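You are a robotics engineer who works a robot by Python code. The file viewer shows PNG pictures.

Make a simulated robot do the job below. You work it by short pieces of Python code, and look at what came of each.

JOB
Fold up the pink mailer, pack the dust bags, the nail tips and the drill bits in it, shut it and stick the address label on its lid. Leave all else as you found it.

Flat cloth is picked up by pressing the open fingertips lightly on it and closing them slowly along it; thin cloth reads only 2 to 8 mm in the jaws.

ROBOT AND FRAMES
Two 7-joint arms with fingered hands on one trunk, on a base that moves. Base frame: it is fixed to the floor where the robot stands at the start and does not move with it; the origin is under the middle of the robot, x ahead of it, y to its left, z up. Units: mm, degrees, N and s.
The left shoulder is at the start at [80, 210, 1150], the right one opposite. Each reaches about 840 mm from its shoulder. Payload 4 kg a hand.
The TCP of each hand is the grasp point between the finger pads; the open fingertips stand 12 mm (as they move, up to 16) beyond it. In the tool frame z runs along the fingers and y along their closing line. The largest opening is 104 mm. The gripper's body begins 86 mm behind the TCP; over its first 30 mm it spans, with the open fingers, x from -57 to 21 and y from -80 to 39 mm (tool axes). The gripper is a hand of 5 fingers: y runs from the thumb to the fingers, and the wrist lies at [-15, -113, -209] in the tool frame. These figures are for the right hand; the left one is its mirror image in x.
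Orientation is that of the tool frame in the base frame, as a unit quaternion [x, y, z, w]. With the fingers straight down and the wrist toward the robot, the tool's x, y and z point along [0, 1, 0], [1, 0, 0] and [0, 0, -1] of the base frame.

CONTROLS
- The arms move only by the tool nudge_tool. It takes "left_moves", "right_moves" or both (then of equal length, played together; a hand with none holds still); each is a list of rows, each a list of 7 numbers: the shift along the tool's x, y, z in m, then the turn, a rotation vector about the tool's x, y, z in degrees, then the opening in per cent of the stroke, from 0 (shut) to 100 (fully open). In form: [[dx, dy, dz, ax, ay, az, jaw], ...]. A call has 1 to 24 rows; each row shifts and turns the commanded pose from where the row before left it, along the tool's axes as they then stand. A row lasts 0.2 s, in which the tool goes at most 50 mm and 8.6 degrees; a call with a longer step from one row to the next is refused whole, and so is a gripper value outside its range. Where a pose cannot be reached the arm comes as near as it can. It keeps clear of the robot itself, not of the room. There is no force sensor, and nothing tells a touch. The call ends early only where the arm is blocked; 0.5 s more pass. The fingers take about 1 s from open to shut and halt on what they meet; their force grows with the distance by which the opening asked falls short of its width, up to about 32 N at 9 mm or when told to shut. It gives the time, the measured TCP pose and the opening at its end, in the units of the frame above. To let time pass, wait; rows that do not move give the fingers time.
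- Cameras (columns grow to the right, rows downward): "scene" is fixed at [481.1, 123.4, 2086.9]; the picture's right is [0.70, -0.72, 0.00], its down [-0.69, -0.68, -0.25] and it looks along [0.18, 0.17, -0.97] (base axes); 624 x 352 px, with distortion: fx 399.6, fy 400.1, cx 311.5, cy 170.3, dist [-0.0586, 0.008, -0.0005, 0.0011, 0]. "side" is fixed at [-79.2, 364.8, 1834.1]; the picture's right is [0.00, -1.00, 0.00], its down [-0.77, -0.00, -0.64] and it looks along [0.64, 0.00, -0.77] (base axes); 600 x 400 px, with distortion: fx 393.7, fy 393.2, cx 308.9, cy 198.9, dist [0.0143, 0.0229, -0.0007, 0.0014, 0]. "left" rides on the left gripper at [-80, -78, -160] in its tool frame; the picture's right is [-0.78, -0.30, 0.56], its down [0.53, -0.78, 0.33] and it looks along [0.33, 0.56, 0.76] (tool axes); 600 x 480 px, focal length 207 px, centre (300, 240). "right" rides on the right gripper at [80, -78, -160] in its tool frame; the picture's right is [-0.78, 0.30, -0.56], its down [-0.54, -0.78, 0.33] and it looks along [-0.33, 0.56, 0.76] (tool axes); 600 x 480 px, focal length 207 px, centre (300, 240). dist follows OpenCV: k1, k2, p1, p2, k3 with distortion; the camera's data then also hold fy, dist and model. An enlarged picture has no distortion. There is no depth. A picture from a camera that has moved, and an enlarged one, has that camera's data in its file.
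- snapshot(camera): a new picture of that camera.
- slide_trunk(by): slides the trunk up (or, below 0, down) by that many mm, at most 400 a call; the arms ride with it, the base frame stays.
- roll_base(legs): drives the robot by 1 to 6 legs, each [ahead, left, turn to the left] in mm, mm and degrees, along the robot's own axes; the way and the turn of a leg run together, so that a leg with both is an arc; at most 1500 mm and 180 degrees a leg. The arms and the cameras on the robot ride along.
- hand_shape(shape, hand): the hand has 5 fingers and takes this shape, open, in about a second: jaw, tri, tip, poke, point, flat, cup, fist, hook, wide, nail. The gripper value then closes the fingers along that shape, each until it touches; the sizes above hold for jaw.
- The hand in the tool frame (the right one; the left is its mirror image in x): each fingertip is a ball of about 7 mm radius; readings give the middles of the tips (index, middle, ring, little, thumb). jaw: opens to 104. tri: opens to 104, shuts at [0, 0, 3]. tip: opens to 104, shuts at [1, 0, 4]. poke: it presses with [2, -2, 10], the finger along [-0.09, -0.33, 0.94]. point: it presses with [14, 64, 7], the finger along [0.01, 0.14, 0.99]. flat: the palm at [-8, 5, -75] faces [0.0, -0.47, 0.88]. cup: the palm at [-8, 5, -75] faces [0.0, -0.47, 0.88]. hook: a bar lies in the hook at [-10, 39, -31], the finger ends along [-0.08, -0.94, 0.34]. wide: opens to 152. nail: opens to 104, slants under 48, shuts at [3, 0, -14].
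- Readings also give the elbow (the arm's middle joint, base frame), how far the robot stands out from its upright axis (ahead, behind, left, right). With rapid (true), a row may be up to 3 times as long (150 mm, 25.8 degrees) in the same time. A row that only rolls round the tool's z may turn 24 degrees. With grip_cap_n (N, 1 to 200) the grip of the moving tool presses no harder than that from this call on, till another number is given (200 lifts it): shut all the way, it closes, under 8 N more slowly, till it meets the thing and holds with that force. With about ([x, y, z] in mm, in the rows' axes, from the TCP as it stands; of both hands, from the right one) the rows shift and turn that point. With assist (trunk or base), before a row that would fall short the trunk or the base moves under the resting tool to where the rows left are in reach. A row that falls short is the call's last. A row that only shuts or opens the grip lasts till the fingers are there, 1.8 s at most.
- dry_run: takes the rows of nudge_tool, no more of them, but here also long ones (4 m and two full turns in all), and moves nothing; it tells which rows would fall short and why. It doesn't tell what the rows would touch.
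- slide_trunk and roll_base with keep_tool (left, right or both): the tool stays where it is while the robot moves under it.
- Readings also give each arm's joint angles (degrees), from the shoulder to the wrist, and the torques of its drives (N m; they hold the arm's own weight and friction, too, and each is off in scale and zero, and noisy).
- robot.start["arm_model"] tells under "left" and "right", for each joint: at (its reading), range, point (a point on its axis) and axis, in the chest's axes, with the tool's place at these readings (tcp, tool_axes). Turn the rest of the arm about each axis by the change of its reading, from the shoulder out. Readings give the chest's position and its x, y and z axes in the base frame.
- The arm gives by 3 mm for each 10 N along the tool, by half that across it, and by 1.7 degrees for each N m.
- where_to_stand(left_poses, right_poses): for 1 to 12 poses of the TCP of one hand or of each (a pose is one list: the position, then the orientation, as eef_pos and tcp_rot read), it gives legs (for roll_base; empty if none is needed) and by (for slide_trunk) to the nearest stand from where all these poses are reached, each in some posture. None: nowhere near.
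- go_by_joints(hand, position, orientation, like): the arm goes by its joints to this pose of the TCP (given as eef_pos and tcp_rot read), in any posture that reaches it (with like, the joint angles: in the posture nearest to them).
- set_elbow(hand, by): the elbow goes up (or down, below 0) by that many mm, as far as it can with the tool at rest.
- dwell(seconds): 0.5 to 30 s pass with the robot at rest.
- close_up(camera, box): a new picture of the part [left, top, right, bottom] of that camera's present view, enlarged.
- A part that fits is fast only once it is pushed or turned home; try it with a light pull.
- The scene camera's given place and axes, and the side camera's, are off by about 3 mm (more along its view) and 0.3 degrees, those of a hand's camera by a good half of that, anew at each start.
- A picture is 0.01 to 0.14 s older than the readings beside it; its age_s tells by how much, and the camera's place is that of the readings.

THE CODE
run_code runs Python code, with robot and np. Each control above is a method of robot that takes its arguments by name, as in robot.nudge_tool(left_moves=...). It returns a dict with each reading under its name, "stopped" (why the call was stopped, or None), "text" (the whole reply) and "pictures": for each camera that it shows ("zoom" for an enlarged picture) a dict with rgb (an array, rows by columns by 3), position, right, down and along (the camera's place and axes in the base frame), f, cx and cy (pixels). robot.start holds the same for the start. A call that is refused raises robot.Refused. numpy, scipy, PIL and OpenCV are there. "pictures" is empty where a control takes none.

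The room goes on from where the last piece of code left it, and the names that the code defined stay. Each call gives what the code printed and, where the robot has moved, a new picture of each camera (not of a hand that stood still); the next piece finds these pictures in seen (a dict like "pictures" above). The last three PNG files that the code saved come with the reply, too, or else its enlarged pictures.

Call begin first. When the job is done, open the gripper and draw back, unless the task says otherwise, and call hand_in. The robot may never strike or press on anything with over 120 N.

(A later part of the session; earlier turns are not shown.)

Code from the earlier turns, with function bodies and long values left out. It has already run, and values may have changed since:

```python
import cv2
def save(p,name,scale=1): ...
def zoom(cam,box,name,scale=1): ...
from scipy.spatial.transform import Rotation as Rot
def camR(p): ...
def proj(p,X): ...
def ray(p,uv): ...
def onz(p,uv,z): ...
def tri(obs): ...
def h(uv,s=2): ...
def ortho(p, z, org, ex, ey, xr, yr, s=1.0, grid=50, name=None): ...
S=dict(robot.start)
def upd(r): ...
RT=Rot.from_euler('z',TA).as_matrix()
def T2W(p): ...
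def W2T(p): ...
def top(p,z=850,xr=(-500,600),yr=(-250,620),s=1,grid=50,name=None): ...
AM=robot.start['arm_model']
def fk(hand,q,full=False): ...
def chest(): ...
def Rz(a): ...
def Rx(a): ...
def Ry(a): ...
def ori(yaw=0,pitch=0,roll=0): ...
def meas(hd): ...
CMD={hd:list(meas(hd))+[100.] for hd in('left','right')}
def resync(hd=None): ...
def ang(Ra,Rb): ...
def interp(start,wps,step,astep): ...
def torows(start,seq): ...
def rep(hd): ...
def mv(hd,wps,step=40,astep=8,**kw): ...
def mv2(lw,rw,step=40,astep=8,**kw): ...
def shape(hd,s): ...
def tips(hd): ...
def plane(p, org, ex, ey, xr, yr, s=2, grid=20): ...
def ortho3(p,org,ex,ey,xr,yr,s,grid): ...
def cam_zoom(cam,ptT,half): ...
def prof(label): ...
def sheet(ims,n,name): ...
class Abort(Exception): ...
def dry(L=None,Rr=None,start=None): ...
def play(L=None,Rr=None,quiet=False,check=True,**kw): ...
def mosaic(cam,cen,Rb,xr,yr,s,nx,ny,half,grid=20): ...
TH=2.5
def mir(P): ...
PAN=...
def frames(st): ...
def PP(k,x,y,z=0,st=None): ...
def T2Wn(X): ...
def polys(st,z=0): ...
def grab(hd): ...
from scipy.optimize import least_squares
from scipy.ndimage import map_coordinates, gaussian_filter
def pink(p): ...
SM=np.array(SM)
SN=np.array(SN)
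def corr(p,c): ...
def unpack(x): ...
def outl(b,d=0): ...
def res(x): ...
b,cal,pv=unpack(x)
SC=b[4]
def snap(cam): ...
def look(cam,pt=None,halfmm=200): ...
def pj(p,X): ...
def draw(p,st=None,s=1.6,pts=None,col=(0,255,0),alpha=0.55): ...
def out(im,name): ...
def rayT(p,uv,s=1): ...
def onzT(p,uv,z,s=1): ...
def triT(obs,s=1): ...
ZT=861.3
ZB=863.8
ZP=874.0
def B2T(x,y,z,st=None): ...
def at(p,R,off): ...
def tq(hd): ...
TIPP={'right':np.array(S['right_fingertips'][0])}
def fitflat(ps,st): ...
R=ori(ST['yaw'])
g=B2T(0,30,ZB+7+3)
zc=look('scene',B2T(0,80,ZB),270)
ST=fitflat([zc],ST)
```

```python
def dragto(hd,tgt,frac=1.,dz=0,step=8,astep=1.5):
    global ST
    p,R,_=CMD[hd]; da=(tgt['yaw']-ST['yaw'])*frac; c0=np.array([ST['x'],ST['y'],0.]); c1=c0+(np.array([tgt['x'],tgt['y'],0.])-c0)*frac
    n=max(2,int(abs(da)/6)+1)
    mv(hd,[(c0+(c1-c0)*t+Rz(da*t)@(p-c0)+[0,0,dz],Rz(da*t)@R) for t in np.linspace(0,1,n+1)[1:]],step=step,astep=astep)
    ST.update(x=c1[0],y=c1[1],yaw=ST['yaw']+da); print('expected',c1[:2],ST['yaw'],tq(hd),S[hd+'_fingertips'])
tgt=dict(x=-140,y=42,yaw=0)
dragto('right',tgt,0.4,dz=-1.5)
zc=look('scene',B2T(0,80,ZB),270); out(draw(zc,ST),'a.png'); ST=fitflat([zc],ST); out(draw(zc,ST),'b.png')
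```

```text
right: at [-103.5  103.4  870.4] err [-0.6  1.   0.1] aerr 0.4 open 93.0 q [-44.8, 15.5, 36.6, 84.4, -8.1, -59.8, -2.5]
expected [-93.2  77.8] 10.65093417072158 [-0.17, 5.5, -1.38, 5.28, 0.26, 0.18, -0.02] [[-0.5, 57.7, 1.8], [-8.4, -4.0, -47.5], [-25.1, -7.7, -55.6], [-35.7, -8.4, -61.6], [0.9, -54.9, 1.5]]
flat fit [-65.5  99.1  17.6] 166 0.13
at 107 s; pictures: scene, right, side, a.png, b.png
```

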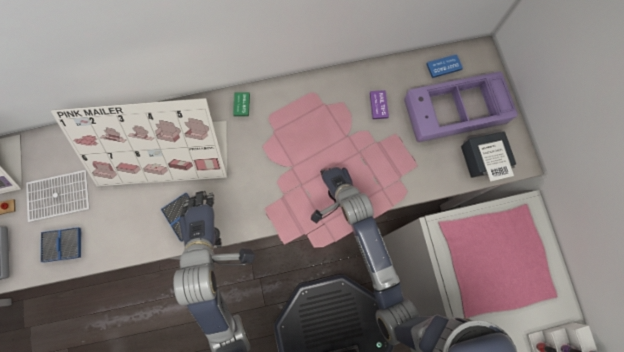

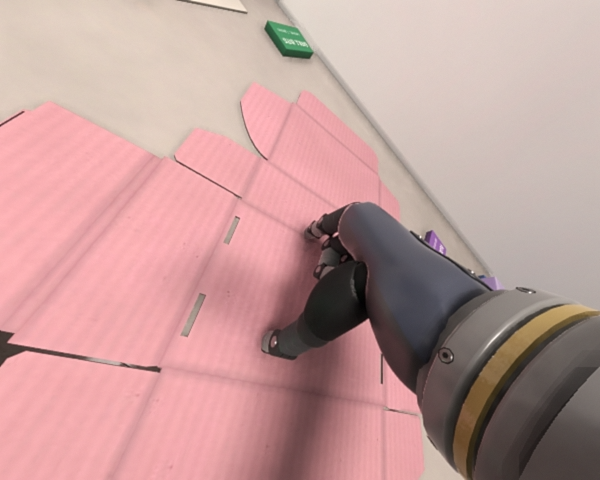

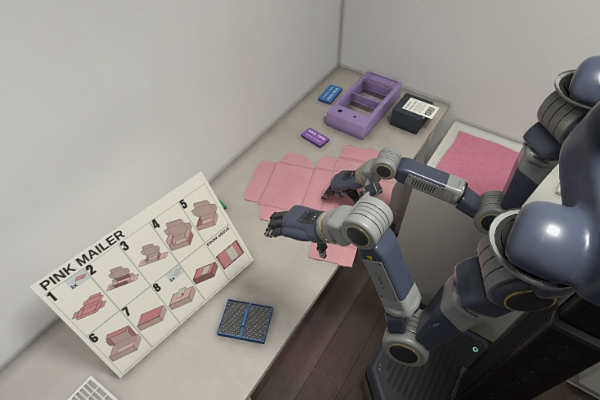

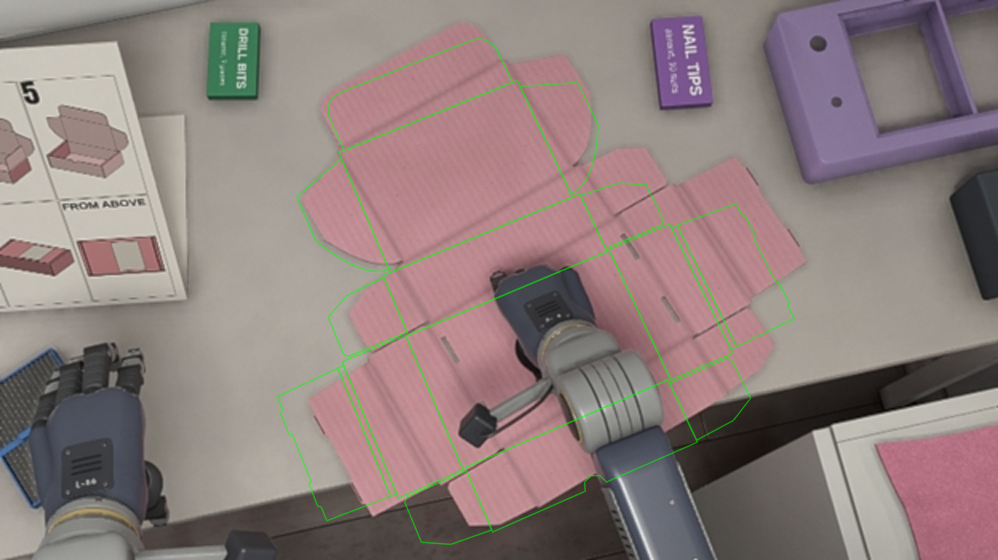

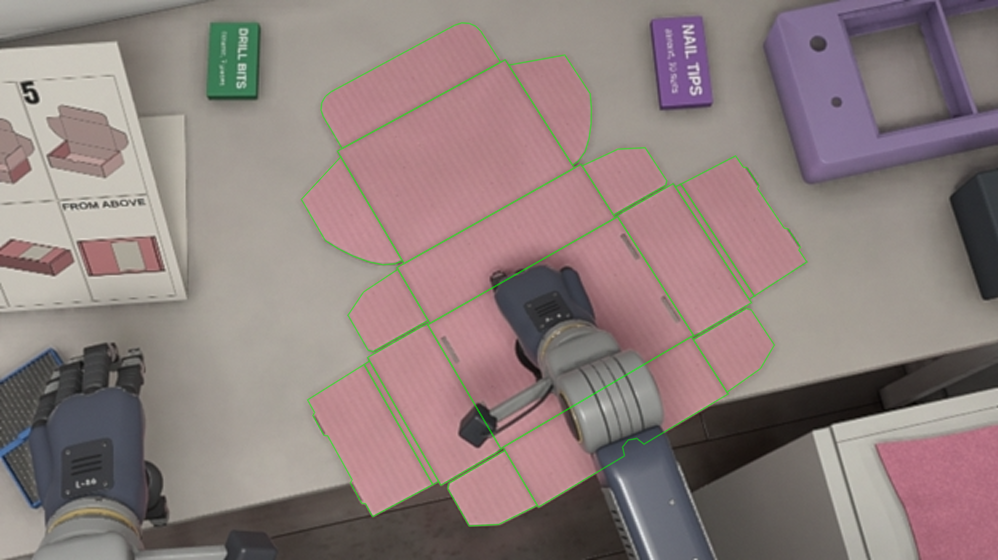

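```python
mv('right',[(CMD['right'][0]+[0,0,60],)],step=20)
shape('right','jaw')
JT={ # opening: thumb(MCP,IP,tip), index(PIP,DIP,tip), middle(PIP,DIP,tip), ring tip, little tip   (y,z)
100:[(-40.5,-54),(-52,-22),(-59,2),(46.5,-39),(55,-15),(58.5,2.5),(65,-43.5),(67,-15),(59,4),(59.5,0),(57,-19)],
50:[(-40.5,-54),(-40.5,-20),(-33.5,3),(45,-39),(42,-13.5),(33,3.7),(56.5,-38),(49,-10),(33,3),(33,0),(34.5,-12.5)],
15:[(-32,-54),(-23.5,-19),(-14.5,3.9),(33.5,-37),(25,-12),(15,4.4),(45,-33.5),(31,-8),(15,3.5),(15,0),(17.3,-11.7)],
0:[(-26,-53),(-15,-20),(-7,3),(25,-38),(17,-13),(7,4),(38,-34),(24,-8),(7,4),(8,0),(10,-12)]}
def chain(ps,rs,lab):
    o=[]
    for i in range(len(ps)-1):
        a,b_=np.array(ps[i],float),np.array(ps[i+1],float); n=max(2,int(np.linalg.norm(b_-a)/7)+1)
        for t in np.linspace(0,1,n+1)[(1 if i else 0):]: o.append((*(a+(b_-a)*t),rs[i]+(rs[i+1]-rs[i])*t,lab))
    return o
LAB=['thumb','index','middle','ring','little','palm','wrist','cam']
_HC={}
def handpts(hd,shp,j):
    key=(hd,shp,int(round(j)))
    if key in _HC: return _HC[key]
    ks=sorted(JT); A=np.array([JT[k] for k in ks]); J=np.array([[np.interp(j,ks,A[:,i,c]) for c in(0,1)] for i in range(11)])
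    X=lambda x,p:(x,p[0],p[1]); fr=[10,9,8,7]; o=[]
    th=[(8,-25,-99),X(7,J[0]),X(3,J[1]),X(0,J[2])]; ix=[(12,33,-82),X(9,J[3]),X(7,J[4]),X(6 if shp!='tip' else 1,J[5])]
    mi=[(-8,37,-84),X(-9,J[6]),X(-10,J[7]),X(-11,J[8])]
    ri=[(-27,31,-84),X(-27,(J[3]+J[6])/2),X(-27,(J[4]+J[7])/2+[0,-2]),X(-27,J[9])]
    li=[(-45,20,-86),X(-44,J[3]+[-4,-10]),X(-43,J[4]+[0,-14]),X(-43,J[10])]
    if shp in('tip','poke','point','nail'):
        mi=[(-8,37,-84),(-9,33,-30),(-9,3,-33),(-9,-6,-50)]; ri=[(-27,31,-84),(-26,28,-36),(-25,0,-38),(-25,-9,-57)]; li=[(-45,20,-86),(-41,18,-45),(-39,-2,-45),(-37,-9,-62)]
    if shp=='poke': th=[(8,-25,-99),(10,-32,-55),(12,-10,-30),(11,8,-38)]; ix=[(12,33,-82),(7,20,-38),(4,12,-13),(1.5,4,3.8)]
    if shp=='point': th=[(8,-25,-99),(16,-9,-66),(19,15,-42),(18,33,-27)]; ix=[(12,33,-82),(13,56,-45),(14,63,-20),(14,62.5,0)]
    o+=chain(th,[14,12,9,7],0)+chain(ix,fr,1)+chain(mi,fr,2)+chain(ri,fr,3)+chain(li,fr,4)
    for x_ in(8,-8,-26,-43): o+=chain([(x_,30 if x_>-30 else 18,-84),(x_*0.8-3,-25,-108),(x_*0.5-8,-55,-128)],[12,16,20],5)
    o+=chain([(-15,-66,-146),(-15,-95,-185),(-15,-113,-209)],[34,38,52],6)+chain([(10,-92,-180),(65,-85,-170),(83,-82,-166)],[8,8,22],7)
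    o=np.array(o)
    if hd=='left': o[:,0]*=-1
    _HC[key]=o; return o
def pd2(Q,Pq):
    a=Pq;b_=np.roll(Pq,-1,0);d=b_-a
    t=np.clip(((Q[:,None]-a)*d).sum(2)/(d*d).sum(1),0,1); D=np.linalg.norm(Q[:,None]-a-t[...,None]*d,axis=2).min(1)
    c=((a[:,1]>Q[:,None,1])!=(b_[:,1]>Q[:,None,1]))&(Q[:,None,0]<d[:,0]*(Q[:,None,1]-a[:,1])/(d[:,1]+1e-9)+a[:,0])
    return np.where(c.sum(1)%2==1,0,D)
BOXES={'table':((-1500,-2,ZT-28),(570,515,ZT)),'cab':((135,-1200,0),(600,-45,800)),'wall':((-1500,512,0),(700,600,2000)),'wallR':((572,-1200,0),(700,600,2000)),
 'housing':((203,188,ZT),(540,365,ZT+85)),'disp':((338,30,ZT),(460,158,ZT+85)),'sheet':((-900,205,ZT),(-400,480,ZT+260)),'filter':((-635,45,ZT),(-495,190,ZT+20))}
def hw(hd,shp,pose):
    o=handpts(hd,shp,pose[2]); return o[:,:3]@pose[1].T+pose[0],o[:,3],o[:,4].astype(int)
def clear(hd,shp,pose,st):
    X,r_,lab=hw(hd,shp,pose); Fm=frames(st); res={}
    for k,v in PAN.items():
        Q=(X-Fm[k][1])@Fm[k][0]; d=np.hypot(pd2(Q[:,:2],np.array(v[3])),np.maximum(abs(Q[:,2])-TH/2,0))-r_; i=d.argmin(); res[k]=(d[i],LAB[lab[i]]+('+' if Q[i,2]>0 else '-'))
    for k,(lo,hi) in BOXES.items():
        d=np.linalg.norm(np.maximum(np.maximum(np.array(lo)-X,X-np.array(hi)),0),axis=1)-r_; i=d.argmin(); res[k]=(d[i],LAB[lab[i]])
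    return res
def cs(res,lim=8): return ' '.join(f"{k}:{d:.0f}({l})" for k,(d,l) in sorted(res.items(),key=lambda t:t[1][0]) if d<lim)
def hh(shl,pl,shr,pr):
    A,ra,la=hw('left',shl,pl);B,rb,lb=hw('right',shr,pr); D=np.linalg.norm(A[:,None]-B,axis=2)-ra[:,None]-rb; i,j=np.unravel_index(D.argmin(),D.shape); return f"hands {D[i,j]:.0f} {LAB[la[i]]}/{LAB[lb[j]]}"
def tipoff(hd,shp,j,f):
    o=handpts(hd,shp,j); return o[o[:,4]==f][-1,:3]
# plan first fold
hold=(B2T(45,28,ZP-2),ori(ST['yaw']+70),50)
plan=[]
for a,pit,rr in[(-12,72,48),(0,72,48),(20,62,48),(40,45,48),(60,25,48),(80,5,48),(95,-8,48),(110,-18,48),(120,-22,48)]:
    st=dict(ST,F=a); R=ori(ST['yaw'],pit); j=22
    pose=(at(PP('F',-60,-69-rr,-8.3,st),R,tipoff('left','jaw',j,0)),R,j); plan.append(pose); st['F']=max(a,0)
    print(a,pose[0],cs(clear('left','jaw',pose,st),15),'|',cs(clear('right','jaw',hold,st),15),hh('jaw',pose,'jaw',hold))
pre=(plan[0][0]+Rz(ST['yaw'])@[0,-45,0],plan[0][1],22)
seq=interp(CMD['left'],[([-330,-40,1000],ori(10,40)),(pre[0]+[-30,0,40],pre[1]),pre]+plan,60,20)
print(dry(L=seq)); print(dry(Rr=interp(CMD['right'],[(hold[0]+[0,0,50],hold[1]),hold],40,8)))
```

```text
right: at [-104.9  101.4  930.6] err [-2.  -1.   0.3] aerr 0.3 open 97.4 q [-44.0, 18.9, 35.4, 92.3, -9.1, -70.7, -3.8]
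right jaw [[4.9, 60.0, 1.8], [-11.1, 54.9, 4.5], [-28.6, 54.9, 1.3], [-43.6, 48.6, -15.1], [-0.5, -60.3, 1.8]]
-12 [-88.7 -25.9 863.1] F:9(index+) | base:-3(index+) table:0(index) B:2(ring+) hands 134 index/index
0 [-87.8 -28.6 872.9] F:-0(thumb-) | base:-3(index+) table:0(index) B:2(ring+) hands 135 index/index
20 [-88.8 -25.5 889.2] F:0(thumb-) | base:-3(index+) table:0(index) B:2(ring+) hands 129 index/index
40 [-92.1 -15.1 902.7] F:0(thumb-) | base:-3(index+) table:0(index) B:2(ring+) hands 115 index/index
60 [-96.8  -0.3 911.2] F:0(thumb-) | base:-3(index+) table:0(index) B:2(ring+) hands 95 index/index
80 [-102.2   16.5  913.8] F:0(thumb-) | base:-3(index+) table:0(index) B:2(ring+) hands 69 index/index
95 [-106.2   29.   912.3] F:0(thumb-) | base:-3(index+) table:0(index) B:2(ring+) hands 49 cam/cam
110 [-110.    41.1  908.5] F:0(thumb-) | base:-3(index+) table:0(index) B:2(ring+) hands 42 index/index
120 [-112.4   48.7  905. ] F:0(thumb-) | base:-3(index+) table:0(index) B:2(ring+) hands 38 index/index
['left hand would fall short: row 9, 10, 11, 13, 14, 15, 16, 17, 18 (row 9: joint 4 at its end (1 is at the shoulder); short by 27.0 mm and 0.0 degrees; the last pose is in reach with the trunk moved by -300.0 mm; with assist the robot looks for a place from which the rows are in reach)']
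[]
at 111 s; pictures: scene, right, side
```

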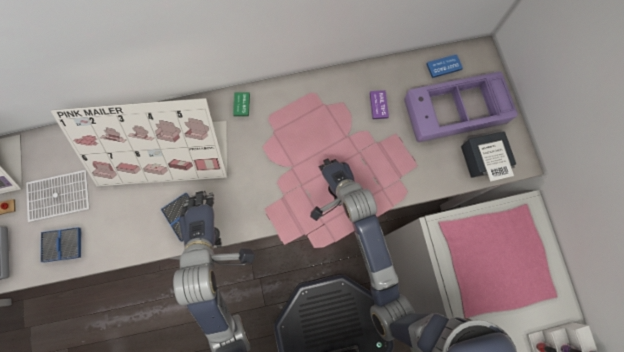

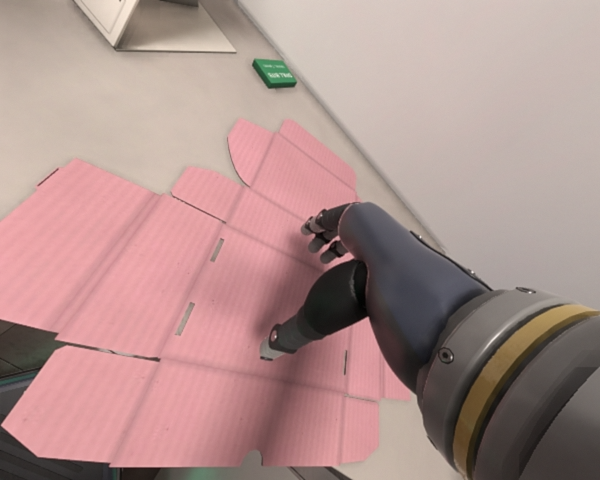

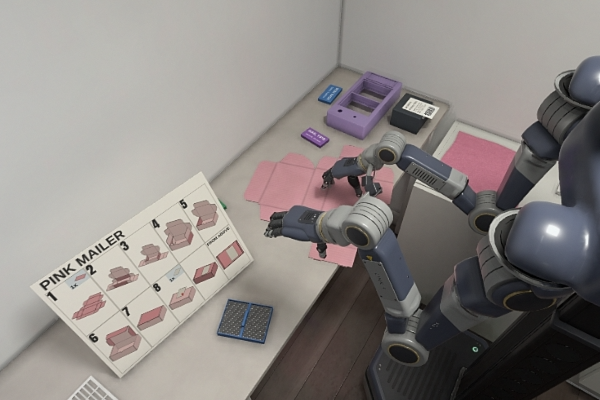

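```python
def trunk(by):
    upd(robot.slide_trunk(by=by))
    for k in CMD: CMD[k][0]=CMD[k][0]+[0,0,by]; rep(k)
mv('right',[(hold[0]+[0,0,150],hold[1],50)])
trunk(-90)
plan=[]
for a,pit,rr,yw in[(-12,68,48,-20),(0,68,48,-20),(20,58,48,-18),(40,43,48,-14),(60,25,48,-10),(80,5,48,-5),(95,-8,48,-5),(110,-18,48,-5),(120,-22,48,-5)]:
    st=dict(ST,F=a); R=ori(ST['yaw']+yw,pit); j=24
    pose=(at(PP('F',-60,-69-rr,-8.3,st),R,tipoff('left','jaw',j,0)),R,j); plan.append(pose); st['F']=max(a,0)
    print(a,pose[0],cs(clear('left','jaw',pose,st),15),'|',hh('jaw',pose,'jaw',hold))
pre=(plan[0][0]+[0,-60,0],plan[0][1],24)
appr=[([-300,-50,990],ori(0,35),24),(pre[0]+[-30,0,40],pre[1]),pre]
print(dry(L=interp(CMD['left'],appr+plan,60,20))); print(dry(Rr=interp(CMD['right'],[hold],40,8)))
```

```text
right: at [ -31.8  139.1 1022.3] err [-0.7 -0.4  0.3] aerr 0.4 open 50.7 q [-6.6, 51.7, 26.6, 61.4, 17.3, -113.8, -90.3]
 left: at [-419.2   39.3 1030.2] err [ 0.8 -0.7  0.2] aerr 0.4 open 103.6 q [28.0, 24.7, -20.7, 126.9, 12.7, -102.1, 2.7]
 right: at [-30.4 138.2 932.3] err [ 0.7 -1.2  0.3] aerr 0.4 open 51.0 q [-6.7, 51.6, 26.8, 61.4, 17.2, -113.6, -90.4]
-12 [-87.9 -24.1 863.9] F:8(thumb-) | hands 132 index/index
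0 [-87.  -26.7 873.7] F:-2(thumb-) | hands 133 index/index
20 [-87.2 -23.4 889.7] F:0(thumb-) | hands 126 index/index
40 [-89.7 -13.3 903.1] F:0(thumb-) | hands 110 middle/index
60 [-94.4   1.3 911.6] F:0(thumb-) | hands 90 middle/index
80 [-100.9   18.   913.8] F:0(thumb-) | hands 65 index/index
95 [-104.8   30.5  912.1] F:0(thumb-) | hands 49 index/index
110 [-108.6   42.5  908.1] F:0(thumb-) | hands 36 index/index
120 [-111.1   50.1  904.5] F:0(thumb-) | hands 32 index/index
['left hand would fall short: row 13, 14, 15, 16, 17, 18 (row 13: the arm would meet the other arm; short by 9.0 mm and 9.0 degrees; another posture of the arm reaches the last pose; with assist the robot looks for a place from which the rows are in reach)']
[]
at 115 s; pictures: scene, right, left, side
```

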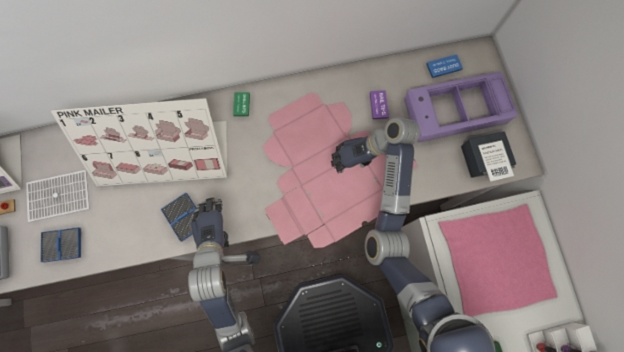

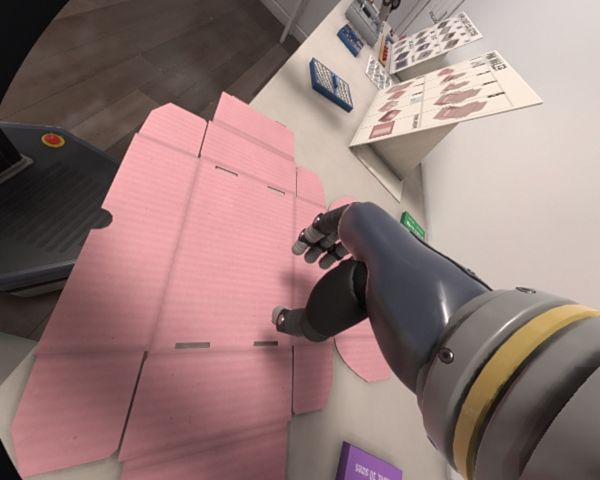

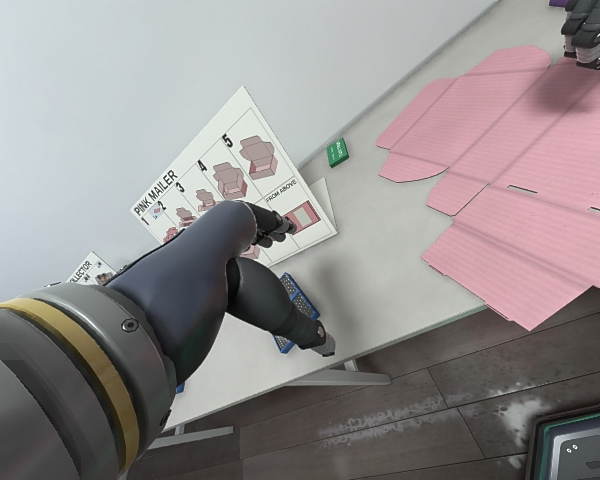

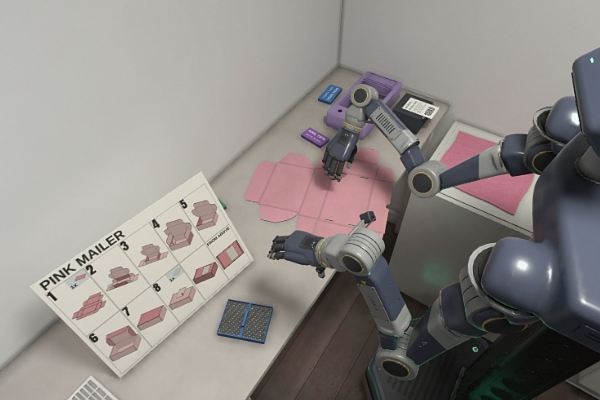

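```python
def elbow(hd,by):
    upd(robot.set_elbow(hand=hd,by=by)); print('elbow',W2T(S[hd+'_elbow'])); rep(hd)
print(W2T(S['right_elbow']))
elbow('right',100)
hold=(B2T(62,30,ZP-2),ori(ST['yaw']+65),40)
mv('right',[(hold[0]+[0,0,12],hold[1],40)],step=20); print(tq('right'))
mv('right',[hold],step=5); print(tq('right'),W2T(S['right_elbow']))
print(dry(L=interp(CMD['left'],appr+plan,60,20)))
```

```text
[  -8.6 -114.6 1028.9]
elbow [-103.3  -87.6 1128.6]
 right: at [-31.4 139.8 931. ] err [-0.3  0.4 -1. ] aerr 0.4 open 51.2 q [-23.6, 71.1, 77.7, 61.5, -35.2, -109.9, -116.3]
 right: at [-16.3 145.5 883.3] err [-0.8 -1.  -0.7] aerr 0.3 open 38.5 q [-21.0, 66.6, 79.7, 58.4, -31.8, -103.1, -115.4]
[-0.13, 12.97, -3.37, 3.05, 0.68, -0.43, -0.06]
 right: at [-16.1 145.7 874.8] err [-0.6 -0.8  2.8] aerr 0.3 open 39.5 q [-20.7, 66.5, 81.3, 57.3, -32.6, -101.6, -116.3]
[0.55, 10.12, -2.3, 2.35, 0.0, -0.05, -0.08] [ -88.3  -92.1 1108.5]
['left hand would fall short: row 14, 15, 16, 17, 18 (row 14: the arm would meet the other arm; short by 8.0 mm and 9.0 degrees; another posture of the arm reaches the last pose; with assist the robot looks for a place from which the rows are in reach)']
at 119 s; pictures: scene, right, side
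```

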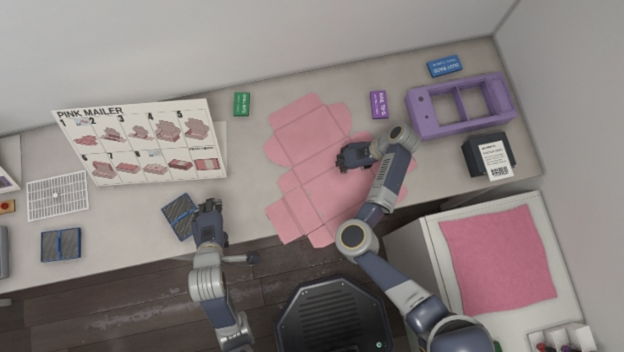

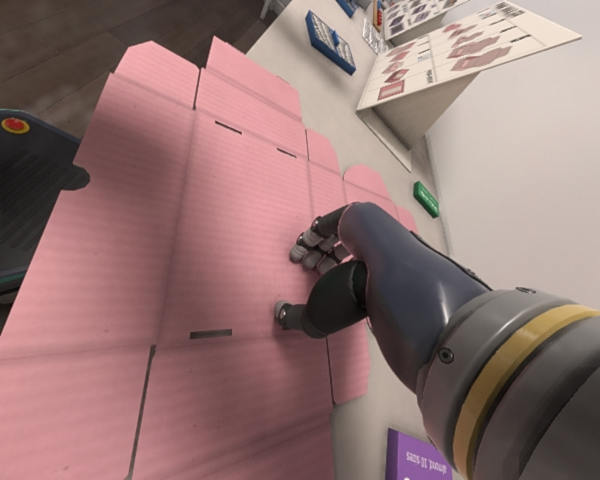

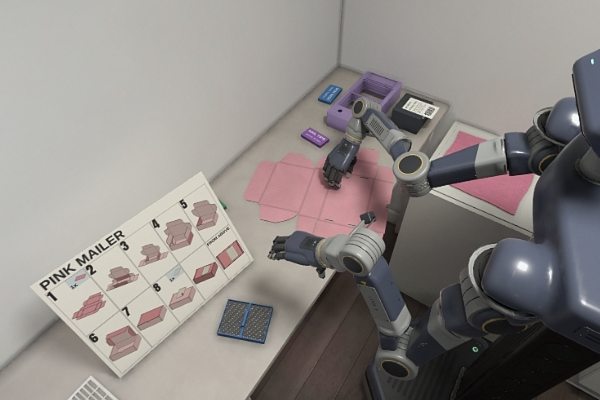

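```python
def chestT():
    c,C=chest(); return W2T(c),RT.T@C
def armpts(hd,q):
    c,C=chestT(); p,R,ps,ax=fk(hd,q,True); return ps[[1,3,5]]@C.T+c
def ik(hd,p,R,swivel=40,q0=None,dz=0,n=6):
    # swivel: 0 elbow down, + outward
    c,C=chestT(); c=c+[0,0,dz]; pc=C.T@(np.array(p)-c); Rc=C.T@R; rg=np.array(AM[hd]['range']); sg=1 if hd=='left' else -1
    def f(q):
        a,Ra,ps,_=fk(hd,q,True); s,e,w=ps[1],ps[3],ps[5]; u=(w-s)/np.linalg.norm(w-s)
        dn=np.array([0,0,-1.])+u*u[2]+1e-6; dn/=np.linalg.norm(dn); o=np.cross(u,dn); o*=np.sign(o[1]*sg)
        sw=np.degrees(np.arctan2((e-s)@o,(e-s)@dn))
        return np.r_[a-pc,np.degrees(Rot.from_matrix(Ra.T@Rc).as_rotvec())*3,(sw-swivel)*0.05]
    best=None; rs=np.random.RandomState(0)
    for i in range(n):
        s0=np.array(q0 if q0 is not None else S[hd+'_joint angles'],float) if i==0 else np.array([sg*20,30,sg*30,90,0,-60,0])+rs.randn(7)*25
        r=least_squares(f,np.clip(s0,rg[:,0]+5,rg[:,1]-5),bounds=(rg[:,0]+4,rg[:,1]-4),max_nfev=60)
        if best is None or r.cost<best.cost-1e-3: best=r
        if best.cost<0.05: break
    return best.x,np.linalg.norm(best.fun[:6]),best.fun[6]/0.05+swivel
def goj(hd,p,R,swivel=40,q=None):
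    if q is None:
        q,e,sw=ik(hd,p,R,swivel); print('ik',q,round(e,1),round(sw),armpts(hd,q)[1])
    upd(robot.go_by_joints(hand=hd,position=[float(v) for v in T2W(p)],orientation=[float(v) for v in Rot.from_matrix(RT@R).as_quat()],like=[float(v) for v in q]))
    CMD[hd][0]=np.array(p,float); CMD[hd][1]=R; rep(hd); print('elbow',W2T(S[hd+'_elbow']))
mv('right',[(hold[0]+[20,0,110],)],step=30)
goj('right',hold[0]+[20,0,110],hold[1],50)
```

```text
right: at [  6.5 146.4 982. ] err [ 2.  -0.1  0. ] aerr 0.4 open 40.7 q [-19.1, 75.8, 74.7, 63.1, -36.6, -114.6, -113.6]
ik [ 36.6  66.6 -56.4  62.   86.6 -90.2 -64.5] 0.0 50 [ 200.8 -128.1 1100.9]
 right: at [  4.6 146.5 982.8] err [0.1 0.1 0.8] aerr 0.3 open 40.7 q [35.8, 65.4, -53.2, 62.4, 84.3, -92.2, -64.5]
elbow [ 195.5 -128.8 1089.2]
at 125 s; pictures: scene, right, side
```

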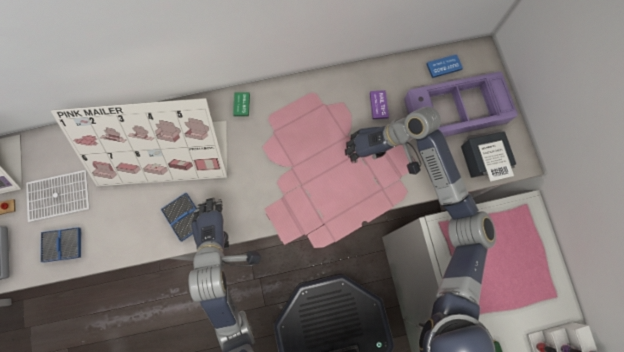

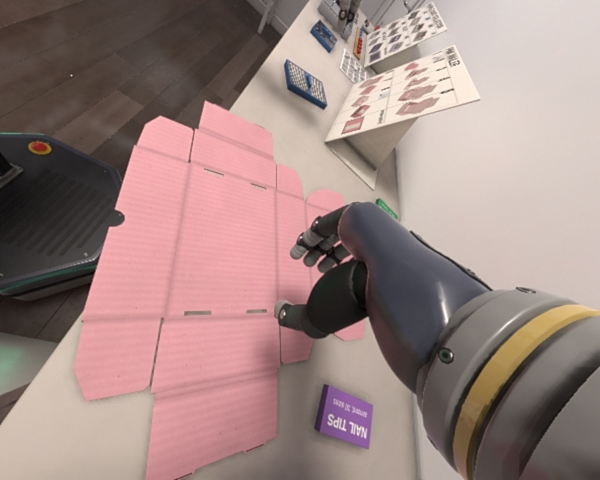

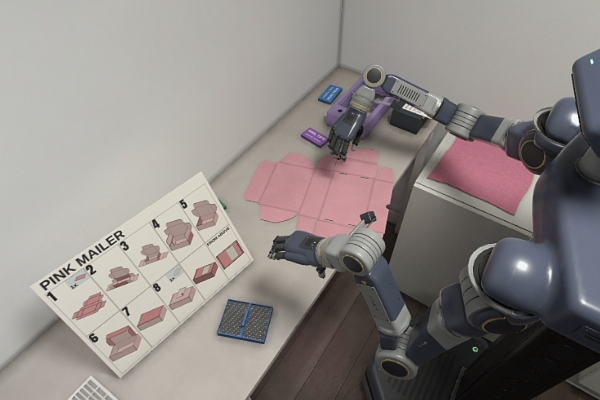

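```python
mv('right',[(hold[0]+[0,0,12],hold[1],40)],step=25); print(tq('right'))
mv('right',[hold],step=5); print(tq('right'),W2T(S['right_elbow']))
print(dry(L=interp(CMD['left'],appr+plan,60,20)))
mv('left',appr); print(W2T(S['left_elbow']))
mv('left',[plan[0]],step=15); print(tips('left'),tq('left'))
out(draw(look('left'),ST),'a.png')
```

```text
right: at [-16.  146.3 883.5] err [-0.5 -0.2 -0.5] aerr 0.4 open 40.7 q [33.7, 56.4, -57.2, 57.5, 79.8, -82.5, -71.7]
[0.27, 11.71, 3.05, 5.02, 0.83, 0.22, -0.08]
 right: at [-16.  146.8 875.4] err [-0.5  0.3  3.4] aerr 0.3 open 41.1 q [33.3, 55.8, -57.1, 56.4, 79.5, -81.7, -72.9]
[-0.7, 10.62, 1.81, 3.45, 0.32, 0.01, -0.11] [ 174.1 -142.6 1047.1]
[]
 left: at [-88.  -82.3 862.7] err [-0.1  1.8 -1.2] aerr 0.3 open 24.6 q [25.1, -15.5, -88.5, 65.6, -130.4, -76.8, 119.5]
[-377.6 -423.8  940.4]
 left: at [-86.6 -21.6 861.4] err [ 1.3  2.4 -2.5] aerr 0.3 open 24.6 q [45.5, -15.3, -98.2, 63.2, -135.5, -68.1, 123.7]
[[ -80.4  -11.   877.8]
 [ -96.8  -10.4  877.2]
 [-113.   -12.7  880.7]
 [-129.5  -23.   886.3]
 [ -87.8  -26.3  841.3]] [-0.84, -3.67, -0.99, 5.31, -0.68, -0.66, -0.05]
at 132 s; pictures: scene, right, left, side, a.png
```

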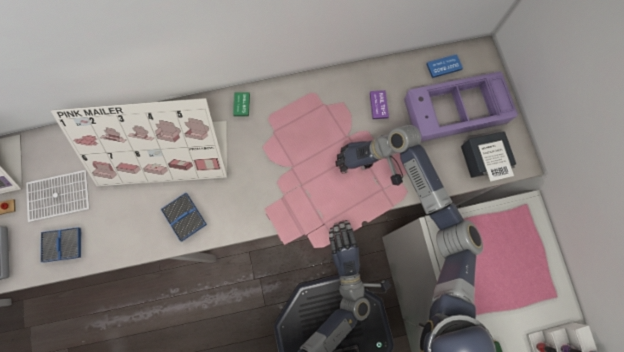

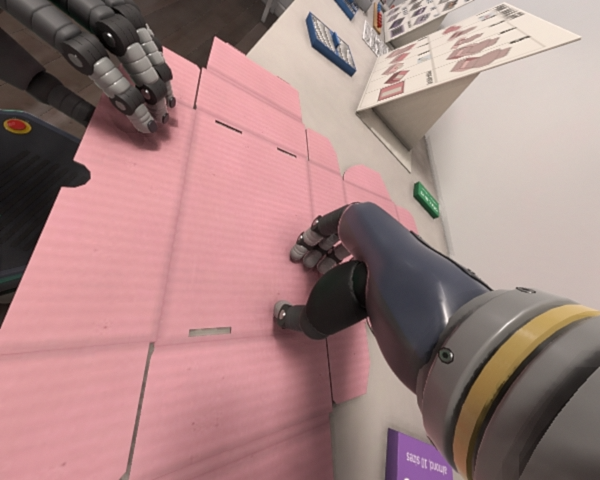

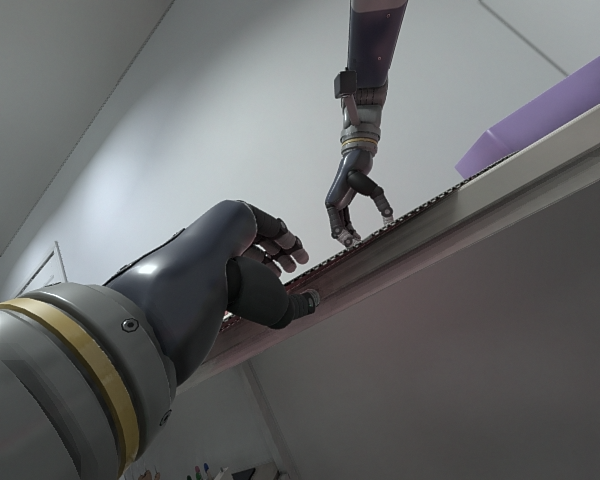

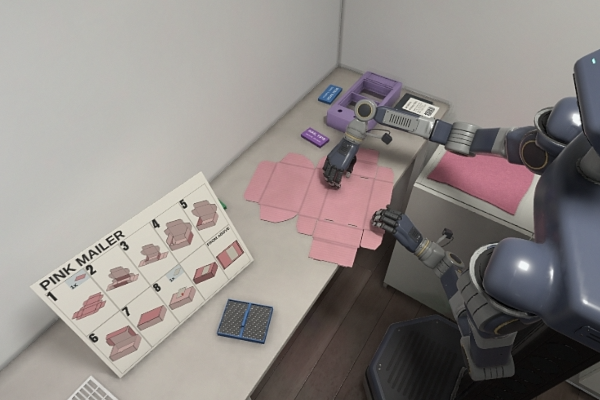

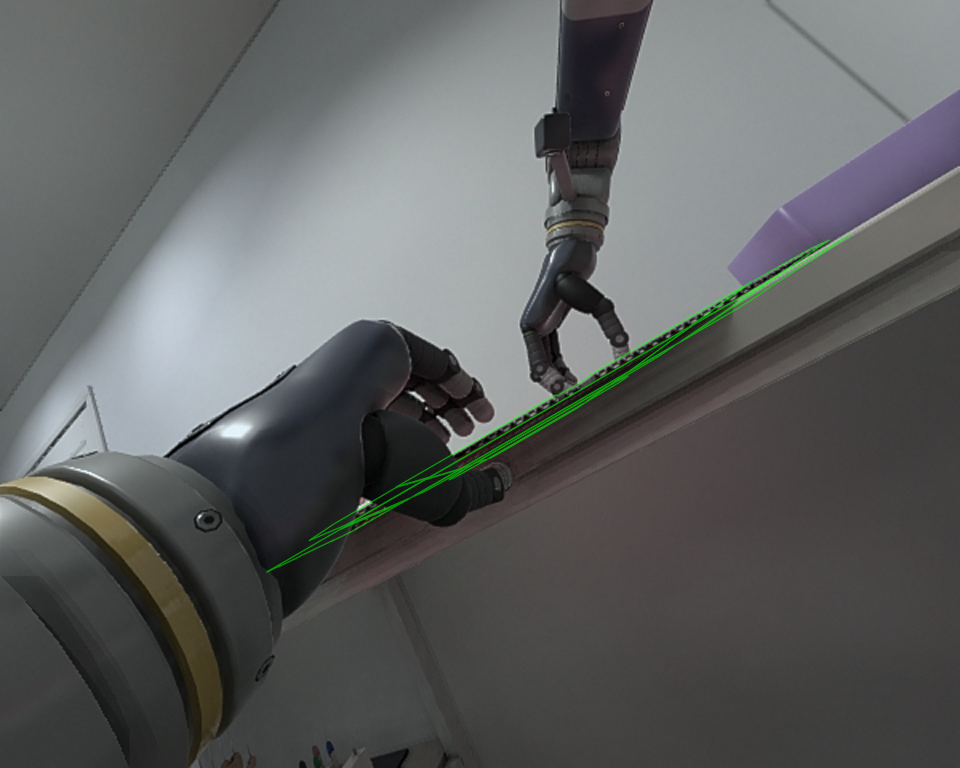

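```python
EDG={}
for k,v in PAN.items():
    Pq=np.array(v[3]); L_=[]
    for a,b_ in zip(Pq,np.roll(Pq,-1,0)):
        L=np.linalg.norm(b_-a)
        if L<5: continue
        t=(b_-a)/L
        for s_ in np.arange(2.5,L-2,5): L_.append((*(a+t*s_),*t))
    EDG[k]=np.array(L_)
def desc(k): return [k]+[d for c,v in PAN.items() if v[0]==k for d in desc(c)]
def gradim(p,sig):
    key='_g%g'%sig
    if key not in p:
        a=np.log(p['rgb'].astype(np.float32)+20); ch=[a.mean(2),(a[...,0]-a[...,1])*1.5]
        p[key]=[(gaussian_filter(c,sig,order=(0,1))*sig,gaussian_filter(c,sig,order=(1,0))*sig) for c in ch]
        p['_pk']=cv2.dilate((((a[...,0]-a[...,1])>0.16)&((a[...,2]-a[...,1])>-0.03)&((a[...,2]-a[...,1])<0.2)).astype(np.uint8),np.ones((7,7),np.uint8))
    return p[key]
def inpoly(Q,Pq):
    a=Pq;b_=np.roll(Pq,-1,0);d=b_-a
    return (((a[:,1]>Q[:,None,1])!=(b_[:,1]>Q[:,None,1]))&(Q[:,None,0]<d[:,0]*(Q[:,None,1]-a[:,1])/(d[:,1]+1e-9)+a[:,0])).sum(1)%2==1
PA={k:np.array(v[3]) for k,v in PAN.items()}
def escore(st,ps,keys,sig=1.5):
    Fm=frames(st); X=np.vstack([EDG[k][:,:2]@Fm[k][0][:,:2].T+Fm[k][1] for k in keys]); Tn=np.vstack([EDG[k][:,2:]@Fm[k][0][:,:2].T for k in keys]); tot=0
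    for p in ps:
        o=W2T(p['position']); vis=((T2Wn(X)-p['position'])@np.array(p['along']))>20
        for k in PAN:
            R,t=Fm[k]; ol=R.T@(o-t); Q=(X-t)@R; m=(Q[:,2]*ol[2]<0)&(abs(Q[:,2])>2.5)&vis
            if m.any():
                s_=Q[m,2]/(Q[m,2]-ol[2]); I=Q[m,:2]+(ol[:2]-Q[m,:2])*s_[:,None]; vis[np.where(m)[0][inpoly(I,PA[k])]]=False
        uv=pj(p,X); t=pj(p,X+Tn)-uv; ln=np.linalg.norm(t,axis=1); t/=ln[:,None]+1e-9; G=gradim(p,sig); H,Wd=p['_pk'].shape
        vis&=(uv[:,0]>1)&(uv[:,0]<Wd-2)&(uv[:,1]>1)&(uv[:,1]<H-2)
        if not vis.any(): continue
        c=[uv[vis,1],uv[vis,0]]; t=t[vis]; e=0
        for gx,gy in G:
            a,b_=map_coordinates(gx,c,order=1),map_coordinates(gy,c,order=1); e=e+abs(-a*t[:,1]+b_*t[:,0])-abs(a*t[:,0]+b_*t[:,1])
        tot+=(np.tanh(e/0.06)*map_coordinates(p['_pk'],c,order=0)).sum()
    return tot
def scan(ps,k,lo,hi,st=None,step=1.5,keys=None,sig=2):
    st=dict(st or ST); vs=np.arange(lo,hi+1e-6,step); sc=np.array([escore(dict(st,**{k:v}),ps,keys or (desc(k) if k in PAN else list(PAN)),sig) for v in vs])
    return float(vs[sc.argmax()])
from scipy.optimize import minimize
def refine(ps,ks,st=None,sigs=(3,1.5),keys=None):
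    st=dict(st or ST); sca=np.array([{'x':2,'y':2,'z':1.5,'yaw':1,'rx':1,'ry':1}.get(k,2.5) for k in ks])
    if keys is None: keys=list(PAN) if any(k not in PAN for k in ks) else sorted(set(d for k in ks for d in desc(k)))
    for sig in sigs:
        v0=np.array([st[k] for k in ks],float)
        r=minimize(lambda v:-escore(dict(st,**dict(zip(ks,v0+v*sca))),ps,keys,sig),np.zeros(len(ks)),method='Nelder-Mead',options=dict(initial_simplex=np.vstack([np.zeros(len(ks)),np.eye(len(ks))*sig/2]),xatol=0.1,fatol=0.1,maxfev=60*len(ks)))
        st.update(dict(zip(ks,[float(x) for x in v0+r.x*sca])))
    return st
def pst(st=None): st=st or ST; print({k:round(float(v),1) for k,v in st.items()})
def pics(hands=('left','right'),half=200,c=None):
    c=B2T(0,20,ZB+40) if c is None else c
    return [look('scene',c,half),look('side',c,half)]+[look(x) for x in hands]
def show(ps,st=None,name='a.png',s=1.25): sheet([draw(p,st,s) for p in ps],2,name)
mv('left',plan[1:5],step=8,astep=5); print(tq('left'))
ps=pics(['right']); print('held',scan(ps,'F',30,80))
for i in(3,2):
    mv('left',[(plan[i][0],plan[i][1],24)],step=8,astep=5)
    ps=pics(['right']); ST['F']=scan(ps,'F',0,80); print('back',ST['F'])
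show(ps,ST)
```

```text
left: at [-94.5   1.4 910.4] err [-0.1  0.1 -1.2] aerr 0.4 open 25.5 q [65.4, -31.7, -109.7, 92.6, -78.6, -60.9, 55.2]
[0.16, -6.48, -2.99, 6.03, -0.93, 1.5, 0.1]
held 49.5
 left: at [-87.4 -12.  902.5] err [ 2.3  1.3 -0.6] aerr 0.5 open 23.8 q [54.0, -16.5, -112.8, 87.2, -92.4, -63.2, 80.6]
back 34.5
 left: at [-85.4 -22.8 889.9] err [1.8 0.6 0.2] aerr 0.5 open 24.3 q [49.3, -8.2, -116.3, 77.2, -106.7, -69.2, 101.5]
back 28.5
at 138 s; pictures: scene, right, left, side, a.png
```

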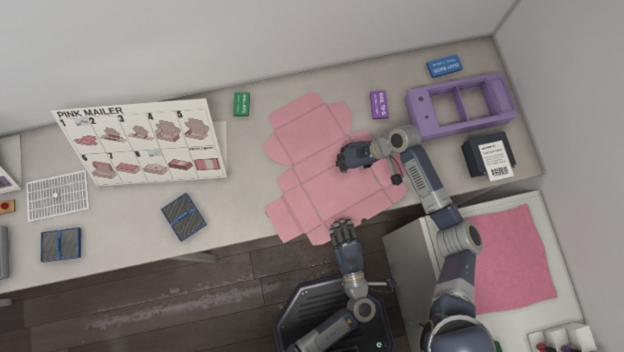

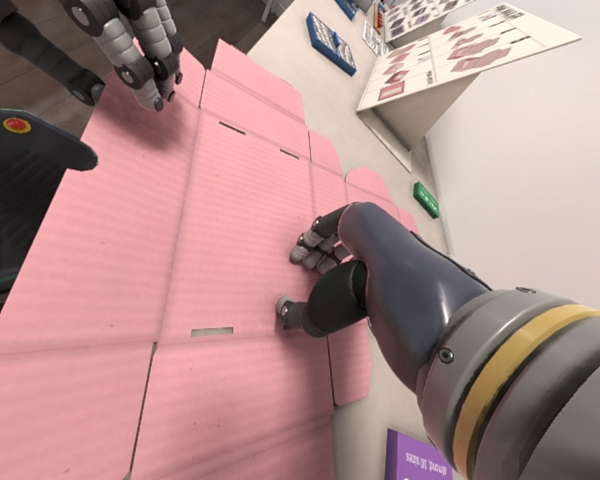

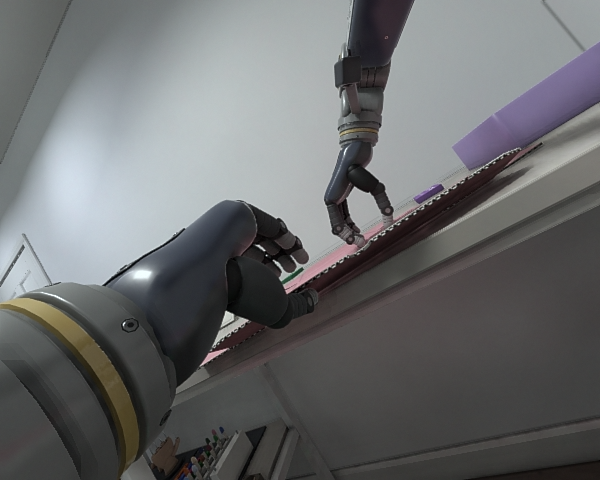

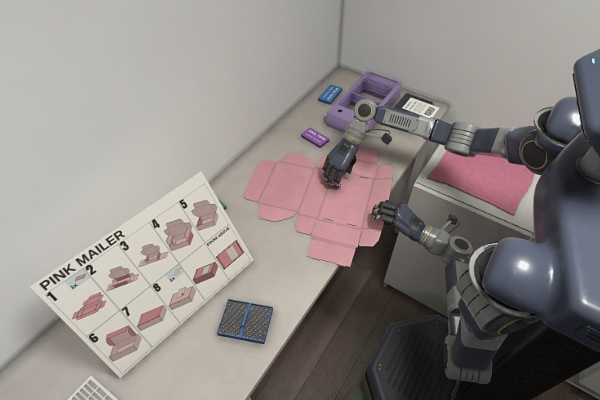

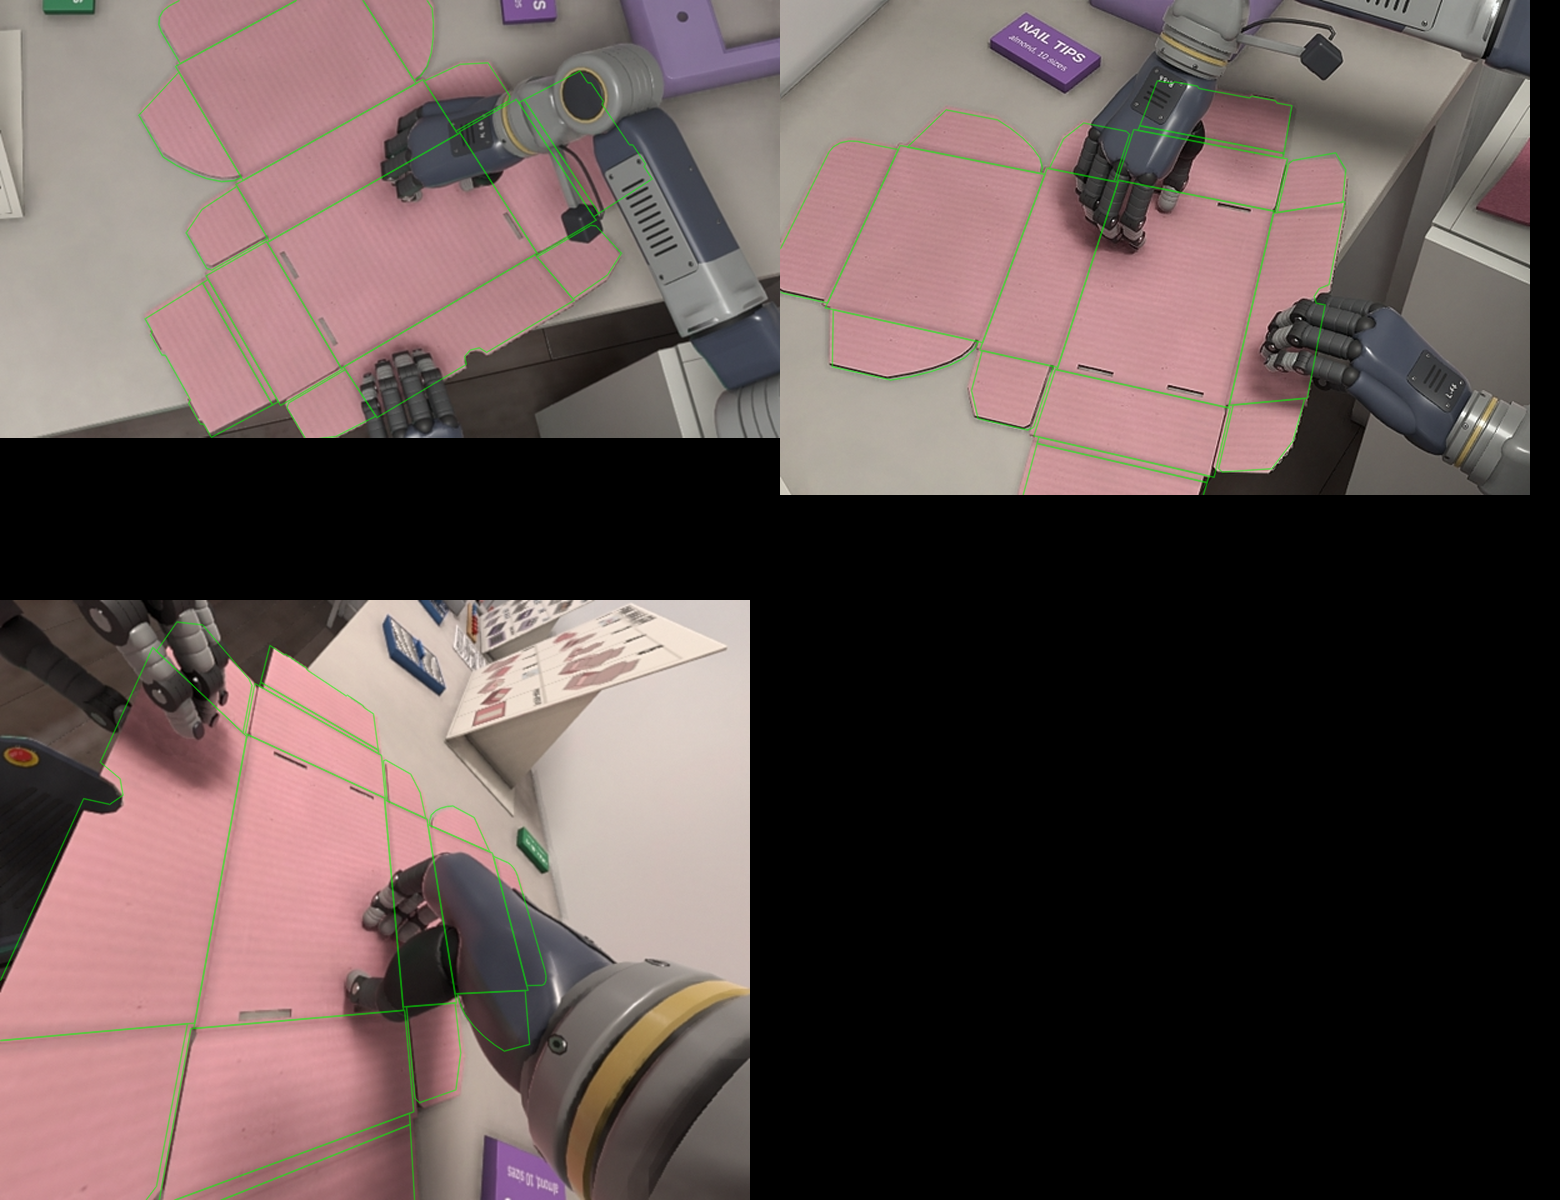

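```python
s=refine(ps,['F','eFR','eFL']); pst(s)
mv('left',plan[3:7],step=8,astep=5); print(tq('left'),S['left_fingertips'],tips('left')[4])
ps=pics(['right','left']); s=dict(ST,F=scan(ps,'F',50,110)); s=refine(ps,['x','y','z','rx','ry','yaw','F'],s); pst(s); show(ps,s)
```

```text
{'x': -65.5, 'y': 99.1, 'z': 862.7, 'yaw': 17.6, 'rx': 0.0, 'ry': 0.0, 'F': 27.5, 'B': 0.0, 'lid': 0.0, 'tuck': 0.0, 'eFR': -1.2, 'eBR': 0.0, 'sR': 0.0, 'pR': 0.0, 'iR': 0.0, 'dR': 0.0, 'eFL': 3.6, 'eBL': 0.0, 'sL': 0.0, 'pL': 0.0, 'iL': 0.0, 'dL': 0.0}
 left: at [-104.2   31.5  912. ] err [ 0.7  1.  -0.1] aerr 0.7 open 24.0 q [93.5, -55.5, -110.5, 84.6, -65.0, -76.6, 25.2]
[0.85, -11.0, -4.27, 3.37, 0.03, 1.48, 0.03] [[-5.7, 19.3, 3.9], [10.7, 18.7, 4.2], [26.8, 20.8, 0.2], [42.9, 21.9, -12.0], [-1.5, -19.1, 3.2]] [-98.5  12.9 911.3]
{'x': -65.0, 'y': 118.0, 'z': 863.5, 'yaw': 11.1, 'rx': 0.0, 'ry': 0.6, 'F': 82.6, 'B': 0.0, 'lid': 0.0, 'tuck': 0.0, 'eFR': 0.0, 'eBR': 0.0, 'sR': 0.0, 'pR': 0.0, 'iR': 0.0, 'dR': 0.0, 'eFL': 0.0, 'eBL': 0.0, 'sL': 0.0, 'pL': 0.0, 'iL': 0.0, 'dL': 0.0}
at 142 s; pictures: scene, left, side, a.png
```

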